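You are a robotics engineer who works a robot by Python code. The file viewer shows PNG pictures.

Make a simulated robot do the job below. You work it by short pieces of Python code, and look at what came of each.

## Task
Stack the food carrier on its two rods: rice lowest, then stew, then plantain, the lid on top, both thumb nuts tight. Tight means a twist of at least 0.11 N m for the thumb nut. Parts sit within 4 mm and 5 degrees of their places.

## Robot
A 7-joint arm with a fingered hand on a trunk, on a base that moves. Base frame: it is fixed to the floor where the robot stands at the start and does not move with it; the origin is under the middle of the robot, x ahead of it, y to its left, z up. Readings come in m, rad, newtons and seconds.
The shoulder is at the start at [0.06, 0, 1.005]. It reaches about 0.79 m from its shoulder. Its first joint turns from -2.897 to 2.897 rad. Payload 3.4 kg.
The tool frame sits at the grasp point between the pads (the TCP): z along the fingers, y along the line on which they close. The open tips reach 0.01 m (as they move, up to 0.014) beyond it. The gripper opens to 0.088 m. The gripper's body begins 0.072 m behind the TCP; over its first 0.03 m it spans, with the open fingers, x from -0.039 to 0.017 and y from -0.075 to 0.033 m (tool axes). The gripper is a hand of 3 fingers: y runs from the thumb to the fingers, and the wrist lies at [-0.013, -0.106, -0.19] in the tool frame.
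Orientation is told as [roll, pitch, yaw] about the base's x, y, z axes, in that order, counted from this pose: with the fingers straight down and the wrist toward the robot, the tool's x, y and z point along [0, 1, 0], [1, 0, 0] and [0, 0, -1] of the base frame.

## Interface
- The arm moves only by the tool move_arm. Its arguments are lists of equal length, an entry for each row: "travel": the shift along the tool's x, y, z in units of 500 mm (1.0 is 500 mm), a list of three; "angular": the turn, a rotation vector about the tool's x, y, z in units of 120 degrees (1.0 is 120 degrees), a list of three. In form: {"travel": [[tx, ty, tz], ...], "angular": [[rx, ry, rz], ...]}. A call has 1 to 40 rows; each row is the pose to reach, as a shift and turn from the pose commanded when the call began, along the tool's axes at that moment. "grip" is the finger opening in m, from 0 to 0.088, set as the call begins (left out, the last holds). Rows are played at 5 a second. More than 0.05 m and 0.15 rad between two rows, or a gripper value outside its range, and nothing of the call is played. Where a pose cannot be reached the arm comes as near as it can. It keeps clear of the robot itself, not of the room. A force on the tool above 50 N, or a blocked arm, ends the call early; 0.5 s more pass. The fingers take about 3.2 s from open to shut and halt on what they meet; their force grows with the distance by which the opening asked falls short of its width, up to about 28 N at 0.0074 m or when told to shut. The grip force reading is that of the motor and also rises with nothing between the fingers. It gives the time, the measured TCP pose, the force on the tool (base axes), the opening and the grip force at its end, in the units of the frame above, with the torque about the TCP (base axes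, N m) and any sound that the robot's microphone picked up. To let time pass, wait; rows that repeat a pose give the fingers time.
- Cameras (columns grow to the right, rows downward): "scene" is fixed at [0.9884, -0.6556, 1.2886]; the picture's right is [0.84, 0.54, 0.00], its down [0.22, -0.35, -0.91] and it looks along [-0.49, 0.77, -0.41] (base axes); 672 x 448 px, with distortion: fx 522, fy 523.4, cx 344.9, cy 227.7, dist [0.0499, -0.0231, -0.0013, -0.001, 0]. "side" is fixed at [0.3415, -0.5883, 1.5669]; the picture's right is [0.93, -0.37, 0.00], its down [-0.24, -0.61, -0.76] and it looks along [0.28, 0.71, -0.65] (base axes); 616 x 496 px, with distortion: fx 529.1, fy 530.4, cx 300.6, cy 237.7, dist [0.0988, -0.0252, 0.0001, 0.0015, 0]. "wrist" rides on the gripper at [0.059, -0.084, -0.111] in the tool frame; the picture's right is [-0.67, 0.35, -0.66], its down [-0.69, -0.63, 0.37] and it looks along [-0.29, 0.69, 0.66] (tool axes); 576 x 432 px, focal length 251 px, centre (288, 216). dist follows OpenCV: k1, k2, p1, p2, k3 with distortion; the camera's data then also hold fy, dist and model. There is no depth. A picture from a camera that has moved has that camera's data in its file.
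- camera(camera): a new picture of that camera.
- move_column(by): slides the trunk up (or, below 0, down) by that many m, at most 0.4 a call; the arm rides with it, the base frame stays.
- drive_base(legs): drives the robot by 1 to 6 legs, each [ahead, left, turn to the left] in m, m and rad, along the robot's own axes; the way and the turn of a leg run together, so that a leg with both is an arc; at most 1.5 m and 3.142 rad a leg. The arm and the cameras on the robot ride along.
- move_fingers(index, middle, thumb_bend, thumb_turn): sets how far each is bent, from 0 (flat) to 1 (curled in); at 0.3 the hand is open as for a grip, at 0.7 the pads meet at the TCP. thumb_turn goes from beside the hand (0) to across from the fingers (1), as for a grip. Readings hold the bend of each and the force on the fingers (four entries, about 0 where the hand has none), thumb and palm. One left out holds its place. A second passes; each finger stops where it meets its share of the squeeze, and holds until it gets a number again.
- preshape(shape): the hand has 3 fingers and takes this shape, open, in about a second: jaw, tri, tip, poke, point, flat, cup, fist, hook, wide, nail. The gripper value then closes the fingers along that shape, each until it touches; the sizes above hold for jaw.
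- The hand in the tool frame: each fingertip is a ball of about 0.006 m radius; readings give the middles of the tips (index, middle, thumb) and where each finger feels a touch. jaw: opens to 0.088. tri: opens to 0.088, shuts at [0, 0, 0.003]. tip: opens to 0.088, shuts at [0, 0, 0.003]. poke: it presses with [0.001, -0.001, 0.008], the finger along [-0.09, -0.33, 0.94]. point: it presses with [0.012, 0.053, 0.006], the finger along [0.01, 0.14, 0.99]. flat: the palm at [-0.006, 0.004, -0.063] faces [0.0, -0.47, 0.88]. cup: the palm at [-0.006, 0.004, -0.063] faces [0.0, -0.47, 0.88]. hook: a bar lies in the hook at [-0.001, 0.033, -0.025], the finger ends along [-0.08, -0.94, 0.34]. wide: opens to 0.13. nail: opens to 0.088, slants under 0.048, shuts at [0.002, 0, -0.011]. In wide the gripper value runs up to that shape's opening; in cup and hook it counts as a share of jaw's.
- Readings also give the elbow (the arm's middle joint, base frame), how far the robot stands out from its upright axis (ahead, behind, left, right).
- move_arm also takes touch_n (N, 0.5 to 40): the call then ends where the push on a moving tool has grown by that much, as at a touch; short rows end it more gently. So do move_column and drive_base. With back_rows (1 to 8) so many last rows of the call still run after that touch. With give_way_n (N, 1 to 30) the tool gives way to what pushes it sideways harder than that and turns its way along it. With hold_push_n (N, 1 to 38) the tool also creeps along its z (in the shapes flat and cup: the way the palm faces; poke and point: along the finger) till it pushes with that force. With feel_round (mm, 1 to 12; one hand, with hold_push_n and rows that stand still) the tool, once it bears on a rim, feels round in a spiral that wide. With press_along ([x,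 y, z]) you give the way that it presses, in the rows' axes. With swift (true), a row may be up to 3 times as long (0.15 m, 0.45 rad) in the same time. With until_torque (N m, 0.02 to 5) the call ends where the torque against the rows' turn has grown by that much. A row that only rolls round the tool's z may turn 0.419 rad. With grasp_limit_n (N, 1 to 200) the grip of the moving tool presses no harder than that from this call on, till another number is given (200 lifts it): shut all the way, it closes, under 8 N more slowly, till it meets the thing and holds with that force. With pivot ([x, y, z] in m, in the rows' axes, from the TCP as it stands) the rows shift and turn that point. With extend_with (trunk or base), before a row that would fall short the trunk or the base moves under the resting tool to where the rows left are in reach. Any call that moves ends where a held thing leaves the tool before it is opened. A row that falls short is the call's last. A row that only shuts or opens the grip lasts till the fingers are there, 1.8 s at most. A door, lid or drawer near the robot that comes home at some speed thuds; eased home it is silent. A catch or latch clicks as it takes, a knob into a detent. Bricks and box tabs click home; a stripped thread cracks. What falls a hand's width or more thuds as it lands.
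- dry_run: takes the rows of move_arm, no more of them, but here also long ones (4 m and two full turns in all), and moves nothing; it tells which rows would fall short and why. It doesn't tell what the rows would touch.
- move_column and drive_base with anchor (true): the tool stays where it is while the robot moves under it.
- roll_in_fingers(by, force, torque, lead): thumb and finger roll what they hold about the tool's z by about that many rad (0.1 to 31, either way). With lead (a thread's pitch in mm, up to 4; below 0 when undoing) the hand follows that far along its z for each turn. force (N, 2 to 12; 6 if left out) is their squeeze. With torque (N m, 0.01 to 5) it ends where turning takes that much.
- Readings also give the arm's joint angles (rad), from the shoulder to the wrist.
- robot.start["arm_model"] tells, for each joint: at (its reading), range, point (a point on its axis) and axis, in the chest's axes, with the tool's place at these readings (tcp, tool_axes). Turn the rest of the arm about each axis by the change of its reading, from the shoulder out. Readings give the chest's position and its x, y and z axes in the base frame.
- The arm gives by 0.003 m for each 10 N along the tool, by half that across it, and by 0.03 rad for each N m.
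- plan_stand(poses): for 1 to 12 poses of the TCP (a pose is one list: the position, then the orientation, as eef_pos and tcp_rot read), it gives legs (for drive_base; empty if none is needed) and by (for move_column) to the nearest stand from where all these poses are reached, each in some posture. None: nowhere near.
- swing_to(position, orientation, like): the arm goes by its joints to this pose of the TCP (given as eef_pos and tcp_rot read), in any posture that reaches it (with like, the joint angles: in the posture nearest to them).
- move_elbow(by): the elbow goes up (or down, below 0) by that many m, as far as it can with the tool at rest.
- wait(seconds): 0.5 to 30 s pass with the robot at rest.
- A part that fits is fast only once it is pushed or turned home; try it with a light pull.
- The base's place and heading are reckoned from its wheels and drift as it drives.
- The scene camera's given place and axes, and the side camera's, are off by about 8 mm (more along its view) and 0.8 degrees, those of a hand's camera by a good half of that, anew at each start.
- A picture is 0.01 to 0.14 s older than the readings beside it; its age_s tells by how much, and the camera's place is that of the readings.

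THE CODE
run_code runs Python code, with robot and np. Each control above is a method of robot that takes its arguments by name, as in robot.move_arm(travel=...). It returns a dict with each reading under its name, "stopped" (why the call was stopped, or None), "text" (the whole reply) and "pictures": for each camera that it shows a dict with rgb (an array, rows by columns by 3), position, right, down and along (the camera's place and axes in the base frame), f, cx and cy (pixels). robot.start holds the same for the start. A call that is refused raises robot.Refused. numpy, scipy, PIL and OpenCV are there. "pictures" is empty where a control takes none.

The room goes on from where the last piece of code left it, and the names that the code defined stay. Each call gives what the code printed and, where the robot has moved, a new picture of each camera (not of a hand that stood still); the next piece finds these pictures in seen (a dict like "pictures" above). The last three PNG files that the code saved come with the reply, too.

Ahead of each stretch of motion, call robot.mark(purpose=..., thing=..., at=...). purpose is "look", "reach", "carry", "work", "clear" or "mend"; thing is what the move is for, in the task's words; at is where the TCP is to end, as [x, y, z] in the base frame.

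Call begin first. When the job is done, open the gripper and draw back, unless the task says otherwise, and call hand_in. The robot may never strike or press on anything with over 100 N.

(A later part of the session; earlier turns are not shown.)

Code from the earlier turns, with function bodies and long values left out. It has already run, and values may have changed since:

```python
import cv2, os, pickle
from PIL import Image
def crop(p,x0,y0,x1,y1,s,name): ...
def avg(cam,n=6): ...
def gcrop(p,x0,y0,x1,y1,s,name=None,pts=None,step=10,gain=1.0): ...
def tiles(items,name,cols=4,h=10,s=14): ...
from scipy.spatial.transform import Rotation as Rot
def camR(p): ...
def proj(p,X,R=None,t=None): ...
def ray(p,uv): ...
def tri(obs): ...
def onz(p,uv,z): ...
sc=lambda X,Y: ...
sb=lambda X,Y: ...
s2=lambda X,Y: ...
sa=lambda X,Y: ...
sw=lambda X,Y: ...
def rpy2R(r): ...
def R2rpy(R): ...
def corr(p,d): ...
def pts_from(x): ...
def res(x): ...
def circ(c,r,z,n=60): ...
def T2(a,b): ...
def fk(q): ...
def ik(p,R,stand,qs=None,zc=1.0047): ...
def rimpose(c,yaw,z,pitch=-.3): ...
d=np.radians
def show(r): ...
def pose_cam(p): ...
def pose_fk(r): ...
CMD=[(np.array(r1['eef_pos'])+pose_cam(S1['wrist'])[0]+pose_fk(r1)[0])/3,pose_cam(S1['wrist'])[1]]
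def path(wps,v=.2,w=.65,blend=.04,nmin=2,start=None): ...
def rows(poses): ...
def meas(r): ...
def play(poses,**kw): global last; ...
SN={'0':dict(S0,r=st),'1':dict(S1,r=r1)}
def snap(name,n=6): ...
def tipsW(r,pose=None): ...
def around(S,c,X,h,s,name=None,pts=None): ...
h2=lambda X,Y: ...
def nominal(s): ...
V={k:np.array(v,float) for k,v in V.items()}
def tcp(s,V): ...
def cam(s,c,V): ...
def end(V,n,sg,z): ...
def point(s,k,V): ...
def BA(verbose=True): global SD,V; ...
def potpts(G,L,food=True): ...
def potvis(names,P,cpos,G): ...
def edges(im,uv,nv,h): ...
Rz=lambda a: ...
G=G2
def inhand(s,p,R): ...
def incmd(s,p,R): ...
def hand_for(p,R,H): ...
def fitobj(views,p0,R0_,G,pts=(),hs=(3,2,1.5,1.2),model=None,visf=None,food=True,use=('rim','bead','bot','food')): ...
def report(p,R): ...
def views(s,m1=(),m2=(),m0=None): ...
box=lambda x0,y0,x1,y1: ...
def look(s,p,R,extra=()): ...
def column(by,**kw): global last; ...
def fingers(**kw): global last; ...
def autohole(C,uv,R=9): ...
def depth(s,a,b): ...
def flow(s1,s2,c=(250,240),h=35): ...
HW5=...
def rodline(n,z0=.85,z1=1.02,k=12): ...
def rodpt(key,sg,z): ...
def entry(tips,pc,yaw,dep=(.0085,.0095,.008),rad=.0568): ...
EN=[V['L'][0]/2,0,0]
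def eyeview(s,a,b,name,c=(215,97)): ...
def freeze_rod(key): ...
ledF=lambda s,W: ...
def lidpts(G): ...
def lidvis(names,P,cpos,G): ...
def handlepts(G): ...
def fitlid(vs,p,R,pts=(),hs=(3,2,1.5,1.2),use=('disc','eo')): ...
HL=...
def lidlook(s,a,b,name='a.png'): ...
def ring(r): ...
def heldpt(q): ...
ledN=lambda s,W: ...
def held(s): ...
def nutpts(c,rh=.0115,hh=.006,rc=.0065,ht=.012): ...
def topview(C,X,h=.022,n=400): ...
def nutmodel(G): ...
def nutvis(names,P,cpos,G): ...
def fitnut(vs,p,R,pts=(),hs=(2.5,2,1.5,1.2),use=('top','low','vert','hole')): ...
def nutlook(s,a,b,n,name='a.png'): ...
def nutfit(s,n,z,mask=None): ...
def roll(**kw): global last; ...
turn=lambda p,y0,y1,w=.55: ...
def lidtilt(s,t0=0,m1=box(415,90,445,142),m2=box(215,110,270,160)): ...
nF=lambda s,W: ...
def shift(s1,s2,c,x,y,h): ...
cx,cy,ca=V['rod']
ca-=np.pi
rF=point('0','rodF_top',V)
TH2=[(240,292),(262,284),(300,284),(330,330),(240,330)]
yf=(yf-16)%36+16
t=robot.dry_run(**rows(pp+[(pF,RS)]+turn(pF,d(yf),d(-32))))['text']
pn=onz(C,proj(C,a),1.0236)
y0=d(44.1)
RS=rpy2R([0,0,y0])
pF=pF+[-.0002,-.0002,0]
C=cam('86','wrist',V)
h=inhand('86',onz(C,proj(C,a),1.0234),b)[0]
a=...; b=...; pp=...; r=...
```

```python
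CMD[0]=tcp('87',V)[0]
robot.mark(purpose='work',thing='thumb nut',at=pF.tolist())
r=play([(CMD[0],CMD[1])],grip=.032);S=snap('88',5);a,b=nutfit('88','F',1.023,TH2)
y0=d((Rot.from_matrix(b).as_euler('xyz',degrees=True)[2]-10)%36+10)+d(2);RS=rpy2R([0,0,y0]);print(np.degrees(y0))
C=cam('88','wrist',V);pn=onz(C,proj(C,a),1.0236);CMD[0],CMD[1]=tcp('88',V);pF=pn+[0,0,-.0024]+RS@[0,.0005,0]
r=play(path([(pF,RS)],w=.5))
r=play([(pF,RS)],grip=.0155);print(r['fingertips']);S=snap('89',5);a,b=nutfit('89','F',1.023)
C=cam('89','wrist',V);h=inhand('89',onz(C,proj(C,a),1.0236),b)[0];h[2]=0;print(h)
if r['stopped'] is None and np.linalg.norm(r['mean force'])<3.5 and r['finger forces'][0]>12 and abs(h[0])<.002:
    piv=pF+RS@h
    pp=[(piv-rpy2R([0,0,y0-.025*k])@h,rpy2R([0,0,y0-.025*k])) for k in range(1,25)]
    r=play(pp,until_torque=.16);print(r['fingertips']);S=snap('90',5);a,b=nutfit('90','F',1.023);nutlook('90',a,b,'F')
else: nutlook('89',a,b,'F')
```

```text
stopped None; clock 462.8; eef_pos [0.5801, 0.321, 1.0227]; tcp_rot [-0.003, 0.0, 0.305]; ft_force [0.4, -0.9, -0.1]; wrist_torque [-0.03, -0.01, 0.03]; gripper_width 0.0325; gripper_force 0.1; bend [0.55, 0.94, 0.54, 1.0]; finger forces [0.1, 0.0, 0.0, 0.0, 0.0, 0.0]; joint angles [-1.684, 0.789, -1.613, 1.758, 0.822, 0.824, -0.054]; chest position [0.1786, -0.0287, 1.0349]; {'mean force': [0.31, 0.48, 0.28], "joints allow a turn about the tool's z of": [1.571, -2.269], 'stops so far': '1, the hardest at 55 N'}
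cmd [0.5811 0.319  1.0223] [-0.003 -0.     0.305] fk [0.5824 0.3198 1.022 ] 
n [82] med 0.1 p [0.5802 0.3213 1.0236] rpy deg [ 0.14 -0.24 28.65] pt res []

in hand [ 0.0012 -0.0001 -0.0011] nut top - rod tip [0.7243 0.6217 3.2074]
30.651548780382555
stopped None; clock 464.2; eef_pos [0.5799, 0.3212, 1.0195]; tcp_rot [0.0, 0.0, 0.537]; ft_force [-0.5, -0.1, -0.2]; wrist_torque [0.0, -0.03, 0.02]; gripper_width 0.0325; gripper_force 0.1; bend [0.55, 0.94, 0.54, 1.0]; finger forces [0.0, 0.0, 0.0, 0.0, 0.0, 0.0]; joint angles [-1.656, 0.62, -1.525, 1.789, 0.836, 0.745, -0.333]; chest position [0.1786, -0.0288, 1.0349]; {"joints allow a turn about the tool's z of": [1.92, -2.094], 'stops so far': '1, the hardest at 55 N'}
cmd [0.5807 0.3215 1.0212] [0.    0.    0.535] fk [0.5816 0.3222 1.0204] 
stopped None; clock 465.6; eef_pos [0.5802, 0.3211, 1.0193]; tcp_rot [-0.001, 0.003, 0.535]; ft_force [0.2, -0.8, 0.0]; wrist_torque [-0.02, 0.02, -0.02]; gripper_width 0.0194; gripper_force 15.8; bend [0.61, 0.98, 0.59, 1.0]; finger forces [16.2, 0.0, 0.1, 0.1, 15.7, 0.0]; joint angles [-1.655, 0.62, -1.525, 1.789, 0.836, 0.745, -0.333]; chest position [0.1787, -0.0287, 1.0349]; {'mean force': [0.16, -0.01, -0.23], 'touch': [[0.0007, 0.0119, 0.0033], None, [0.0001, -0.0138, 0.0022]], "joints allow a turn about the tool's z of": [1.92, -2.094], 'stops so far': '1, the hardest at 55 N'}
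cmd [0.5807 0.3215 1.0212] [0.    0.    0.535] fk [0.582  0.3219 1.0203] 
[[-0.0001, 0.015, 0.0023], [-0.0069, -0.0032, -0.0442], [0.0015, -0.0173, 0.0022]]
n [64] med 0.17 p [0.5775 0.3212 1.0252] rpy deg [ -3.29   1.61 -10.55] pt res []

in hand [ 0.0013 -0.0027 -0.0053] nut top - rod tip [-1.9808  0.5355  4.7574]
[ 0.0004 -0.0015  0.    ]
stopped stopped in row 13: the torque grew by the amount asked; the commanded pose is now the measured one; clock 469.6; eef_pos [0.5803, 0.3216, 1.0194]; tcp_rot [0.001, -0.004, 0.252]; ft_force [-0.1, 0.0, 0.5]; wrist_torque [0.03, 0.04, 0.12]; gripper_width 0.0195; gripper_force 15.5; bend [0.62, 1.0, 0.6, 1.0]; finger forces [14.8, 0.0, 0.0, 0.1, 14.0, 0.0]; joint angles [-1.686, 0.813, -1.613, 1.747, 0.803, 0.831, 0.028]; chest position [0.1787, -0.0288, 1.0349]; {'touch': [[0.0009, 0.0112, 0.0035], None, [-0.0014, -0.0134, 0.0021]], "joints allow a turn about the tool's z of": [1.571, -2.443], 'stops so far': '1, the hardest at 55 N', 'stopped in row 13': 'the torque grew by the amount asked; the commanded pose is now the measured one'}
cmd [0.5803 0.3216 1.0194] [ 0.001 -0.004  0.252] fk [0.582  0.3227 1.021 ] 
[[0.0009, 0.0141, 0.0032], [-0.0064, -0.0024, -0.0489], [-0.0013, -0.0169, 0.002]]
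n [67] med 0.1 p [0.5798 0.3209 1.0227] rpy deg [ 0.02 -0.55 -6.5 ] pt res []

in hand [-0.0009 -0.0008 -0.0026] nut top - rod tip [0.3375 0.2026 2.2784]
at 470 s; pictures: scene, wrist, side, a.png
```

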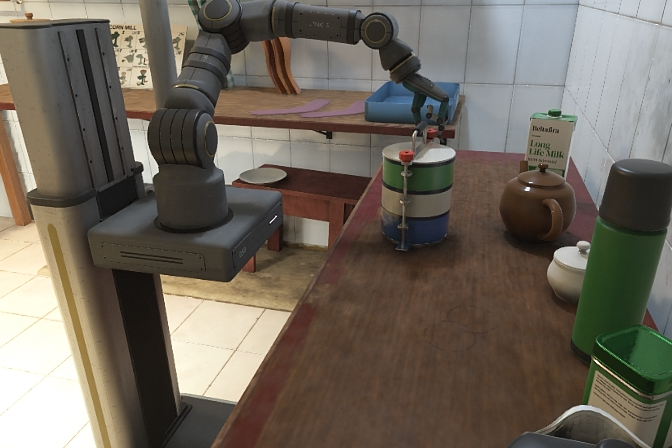

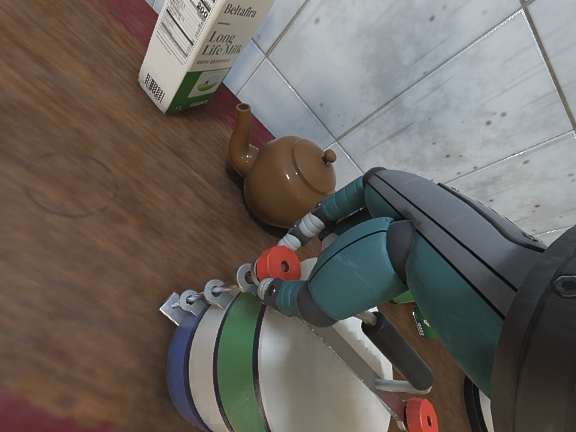

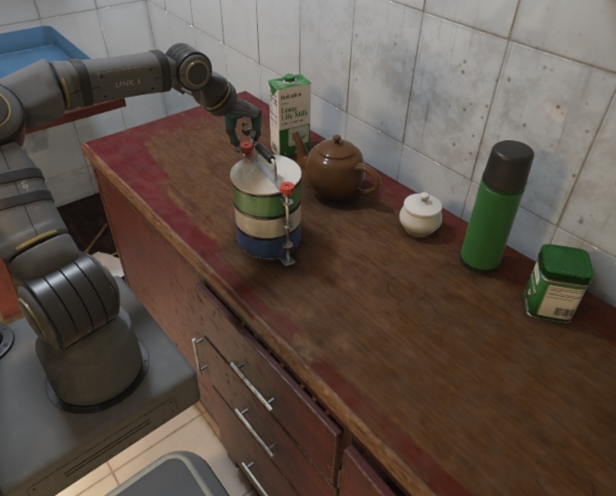

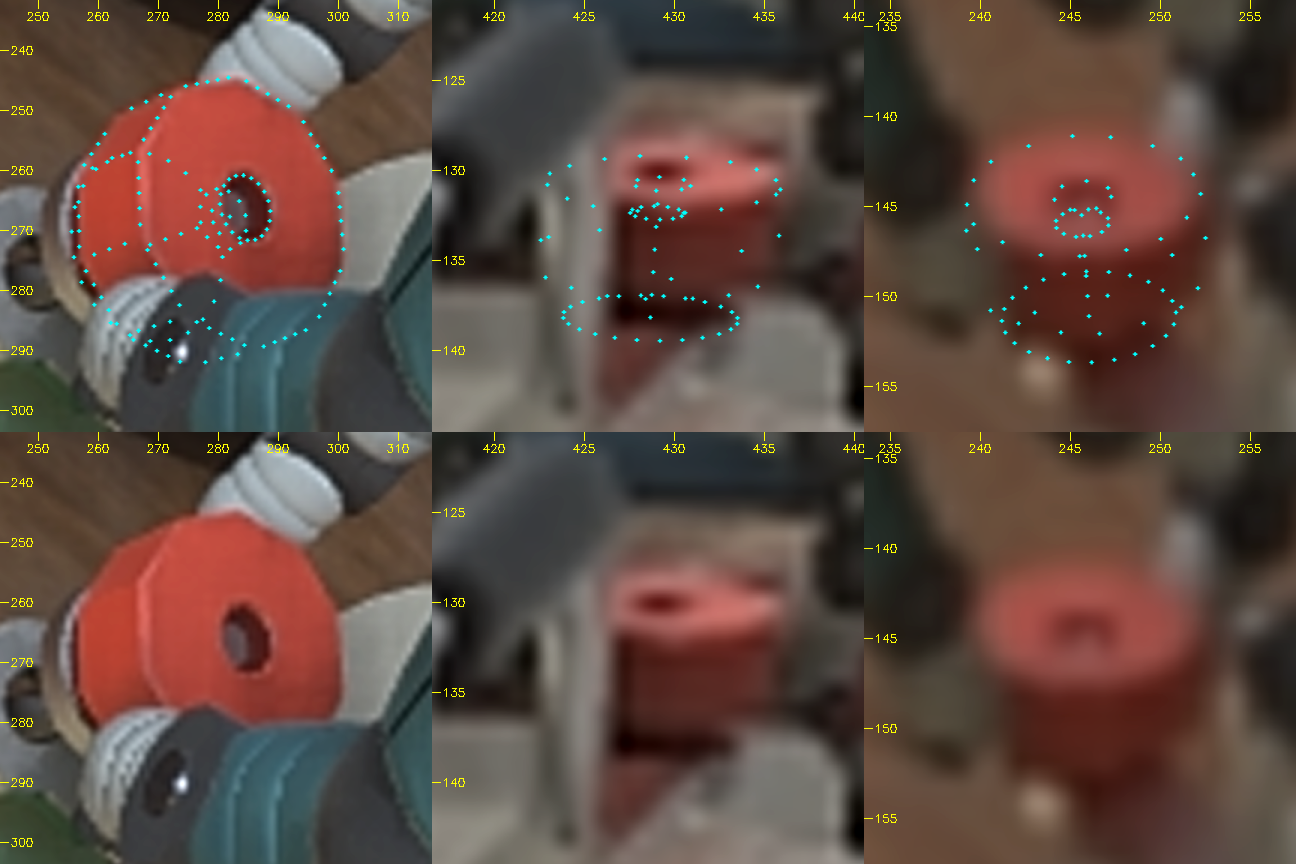

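```python
pend=np.array([.49,.30,1.12])
robot.mark(purpose='clear',thing='thumb nut',at=pend.tolist())
r=play([(CMD[0],CMD[1])],grip=.034)
r=play(path([(CMD[0]+[0,.002,.055],CMD[1]),(pend,CMD[1])],v=.11,blend=.025),grip=.07);S=snap('91',8)
Cw,Cs,Cd=[v[0] for v in views('91')]
gcrop(Cs,365,105,475,260,7,'a.png',gain=1.3);gcrop(Cd,210,125,325,275,7,'b.png',gain=1.3)
Image.fromarray(np.vstack([np.hstack([SN[s]['scene']['rgb'] for s in('0','91')]),np.hstack([np.pad(SN[s]['side']['rgb'],((0,0),(0,56),(0,0))) for s in('0','91')])])).save('c.png')
```

```text
stopped None; clock 471.1; eef_pos [0.58, 0.3217, 1.02]; tcp_rot [0.0, -0.005, 0.248]; ft_force [-0.5, -0.9, 0.0]; wrist_torque [-0.02, 0.03, -0.03]; gripper_width 0.0343; gripper_force 0.0; bend [0.54, 0.93, 0.53, 1.0]; finger forces [0.1, 0.0, 0.0, 0.0, 0.0, 0.0]; joint angles [-1.686, 0.817, -1.614, 1.745, 0.801, 0.836, 0.035]; chest position [0.1786, -0.0286, 1.0349]; {'mean force': [0.24, -0.19, -0.03], "joints allow a turn about the tool's z of": [1.571, -2.443], 'stops so far': '1, the hardest at 55 N'}
cmd [0.5803 0.3216 1.0194] [ 0.001 -0.004  0.252] fk [0.5814 0.3229 1.0208] 
stopped None; clock 474.5; eef_pos [0.4888, 0.3019, 1.1226]; tcp_rot [0.001, -0.005, 0.246]; ft_force [-0.4, 0.1, 0.7]; wrist_torque [-0.01, -0.02, 0.03]; gripper_width 0.0728; gripper_force 0.0; bend [0.37, 0.93, 0.37, 0.99]; finger forces [0.0, 0.0, 0.1, 0.0, 0.0, 0.0]; joint angles [-1.686, -0.195, -0.829, 1.758, -0.705, 1.161, 1.077]; chest position [0.1786, -0.029, 1.0351]; {"joints allow a turn about the tool's z of": [1.396, -2.443], 'stops so far': '1, the hardest at 55 N'}
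cmd [0.49 0.3  1.12] [ 0.001 -0.004  0.252] fk [0.4915 0.3013 1.1228]
at 475 s; pictures: scene, wrist, side, a.png, b.png, c.png
```

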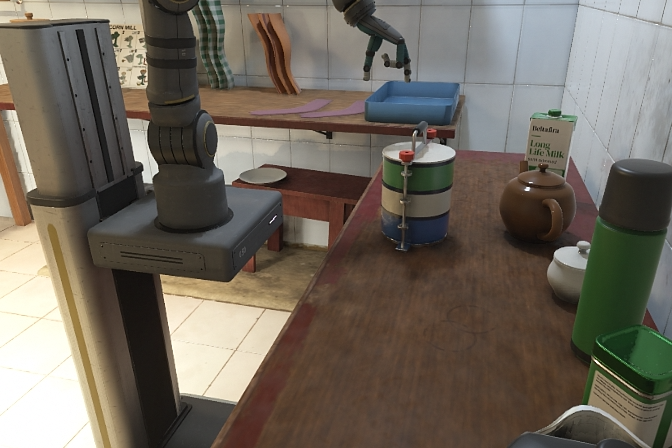

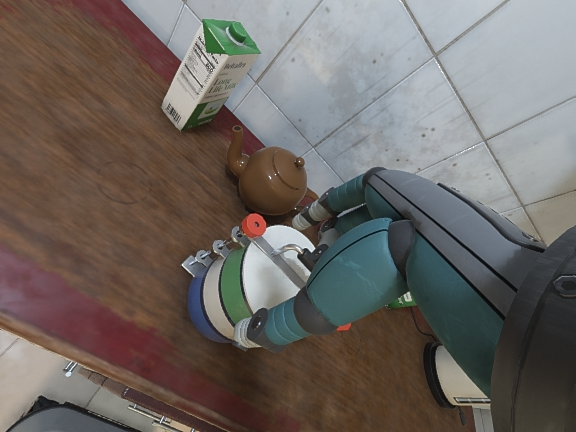

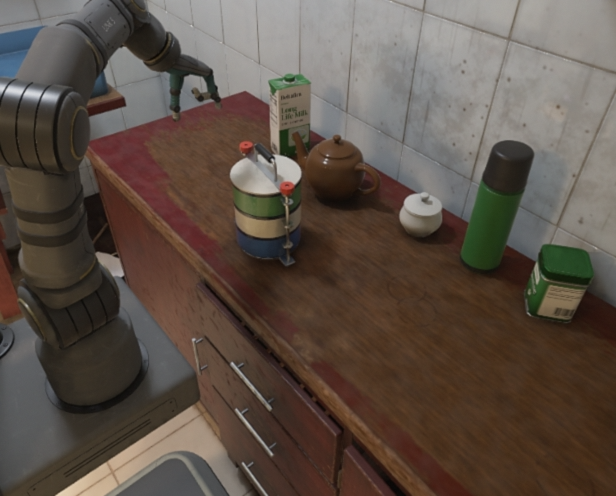

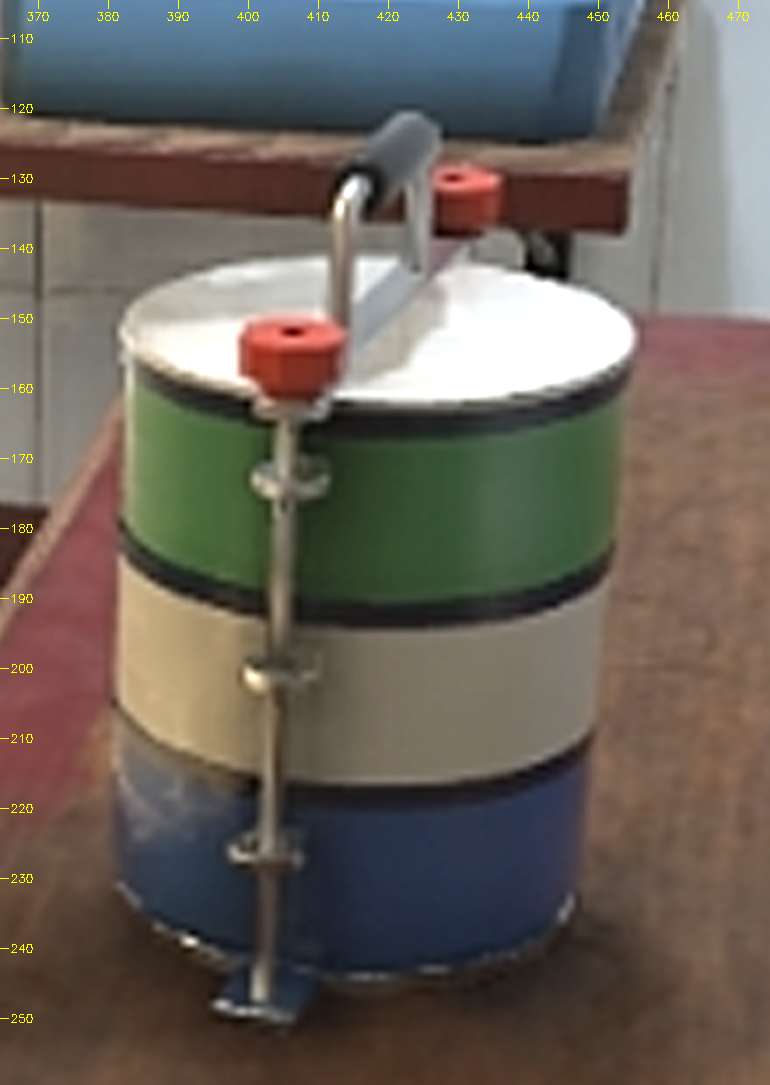

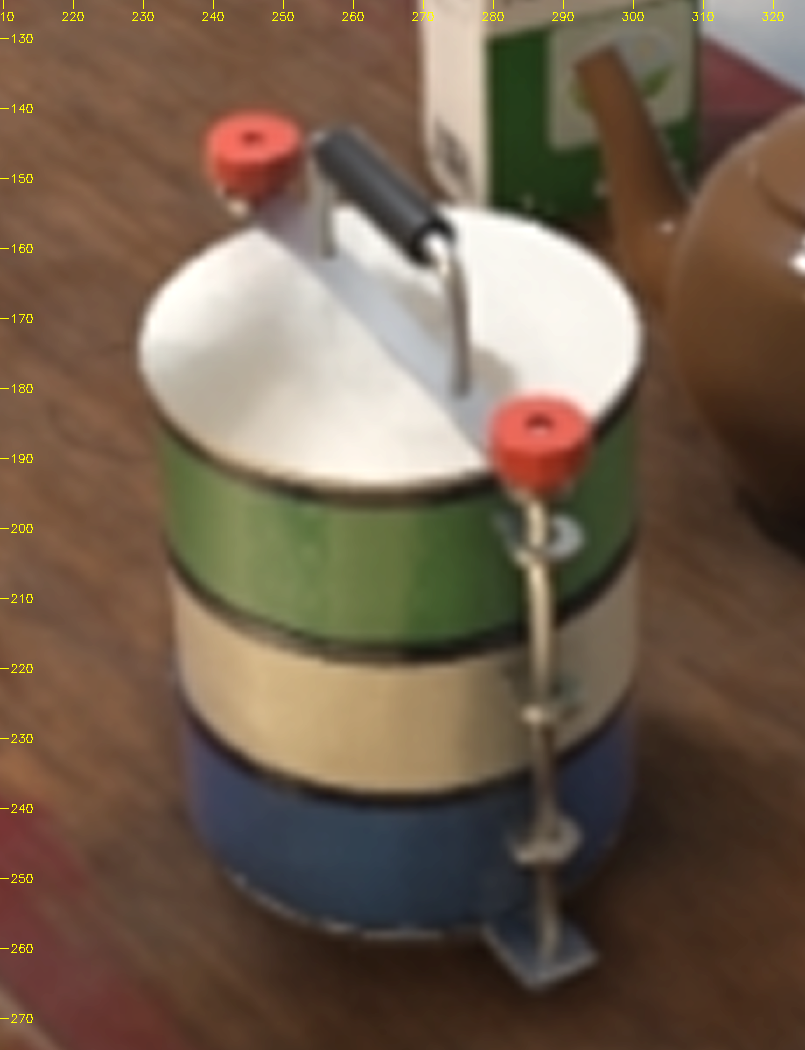

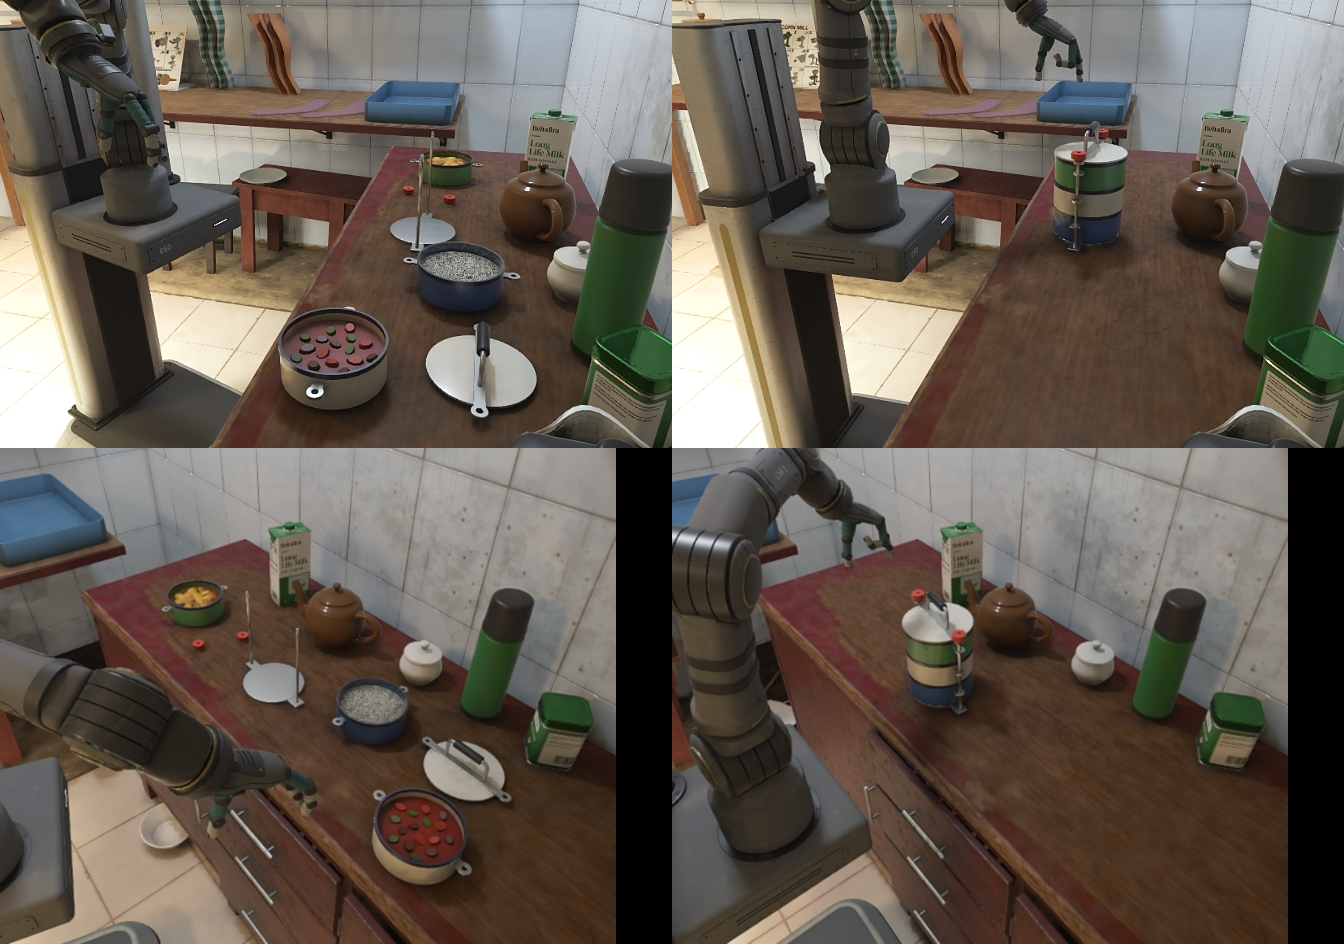

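```python
vs=views('91',[box(396,140,415,255)],[box(279,178,296,266)],[HW5])
ovs=[[],[]]
for nm,z in(('rice',.8828),('stew',.935),('plantain',.987)):
    names,P,T=potpts(G,V['L'][0],False);p=np.array([cx,cy,z]);R=Rz(ca);M=[]
    for k,(C,polys) in enumerate(vs[1:]):
        vis=potvis(names,P,R.T@(C['position']-p),G)&np.isin(names,('bead','bot'));uv=proj(C,p+P@R.T);tv=proj(C,p+(P+T*1e-4)@R.T)-uv;tv/=np.linalg.norm(tv,axis=1)[:,None];nv=np.stack([tv[:,1],-tv[:,0]],1)
        vis&=np.array([cv2.pointPolygonTest(np.array(polys[0],np.int32),(float(a),float(b)),False)<0 for a,b in uv]);i=np.where(vis)[0]
        e,ok=edges(C['f32'],uv[i],nv[i],2.);res=((e-uv[i])*nv[i]).sum(1)[ok];ovs[k].append(np.vstack([uv[i][::2],proj(C,p+R@np.array(EN)+ring(.0098)[::2])]))
        print(nm,k,len(res),'edge offset mm: median %.1f, 90%% %.1f'%(np.median(abs(res))*1.9,np.percentile(abs(res),90)*1.9))
a,b,ov=fitlid(views('91',[box(396,118,437,166)],[box(276,178,298,198),box(236,138,256,157)],[HL])[1:],[cx,cy,1.008],Rz(ca),use=('disc',));print('lid centre off mm',(a[:2]-[cx,cy])*1000)
Image.fromarray(np.hstack([gcrop(Cs,370,115,465,260,6,gain=1.3,pts=np.vstack(ovs[0])),gcrop(Cd,220,130,315,275,6,gain=1.3,pts=np.vstack(ovs[1]))])).save('a.png')
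print('carrier moved mm',np.linalg.norm(V['rod'][:2]-V['rodA'][:2])*1000,'deg',np.degrees(V['rod'][2]-V['rodA'][2]))
```

```text
rice 0 59 edge offset mm: median 1.7, 90% 2.9
rice 1 33 edge offset mm: median 0.8, 90% 2.5
stew 0 60 edge offset mm: median 0.4, 90% 0.8
stew 1 56 edge offset mm: median 0.6, 90% 1.1
plantain 0 60 edge offset mm: median 0.6, 90% 1.2
plantain 1 42 edge offset mm: median 0.8, 90% 1.3
n [74, 88] med 0.1 p [0.5935 0.239  1.008 ] rpy deg [  0.56   0.6  -80.1 ] pt res []
lid centre off mm [-0.189   0.2453]
carrier moved mm 17.488106412333117 deg -7.342358073258148
at 475 s; pictures: a.png
```

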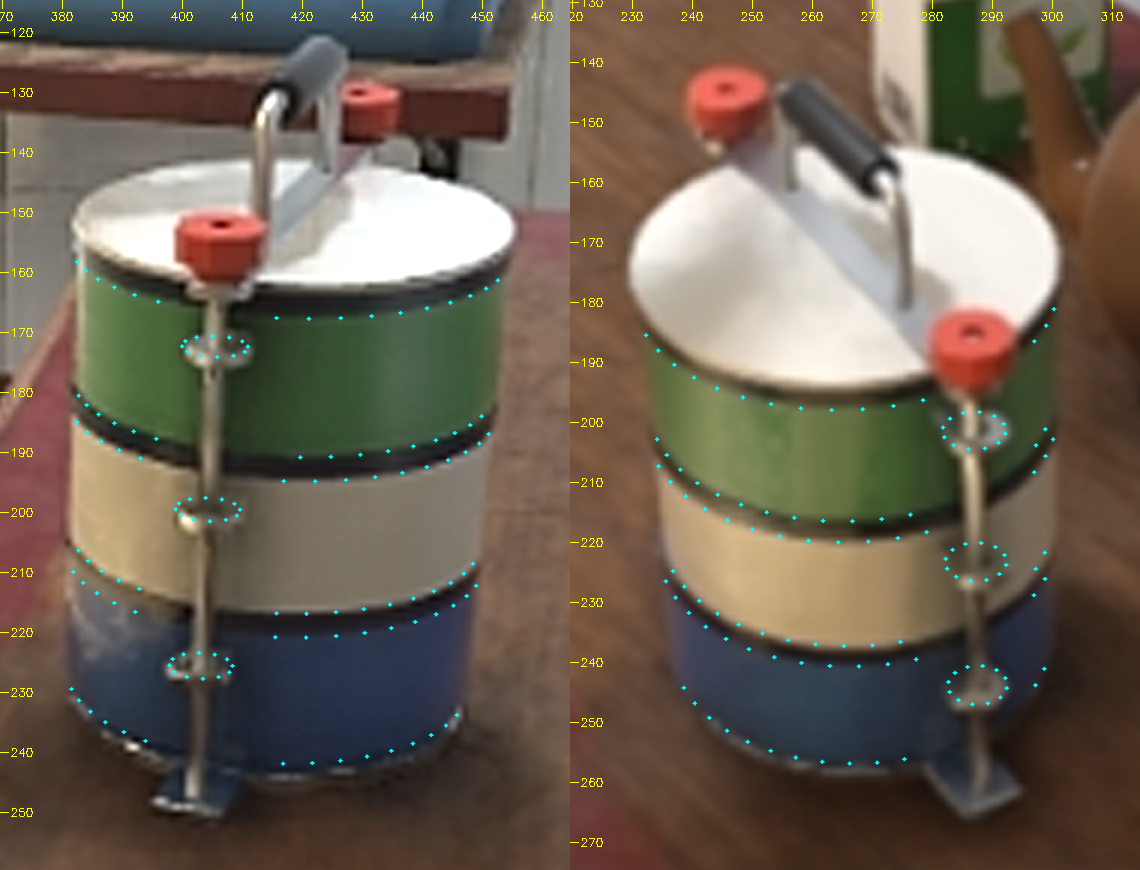

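Request:
hand_in()

```text
Handed in.
```

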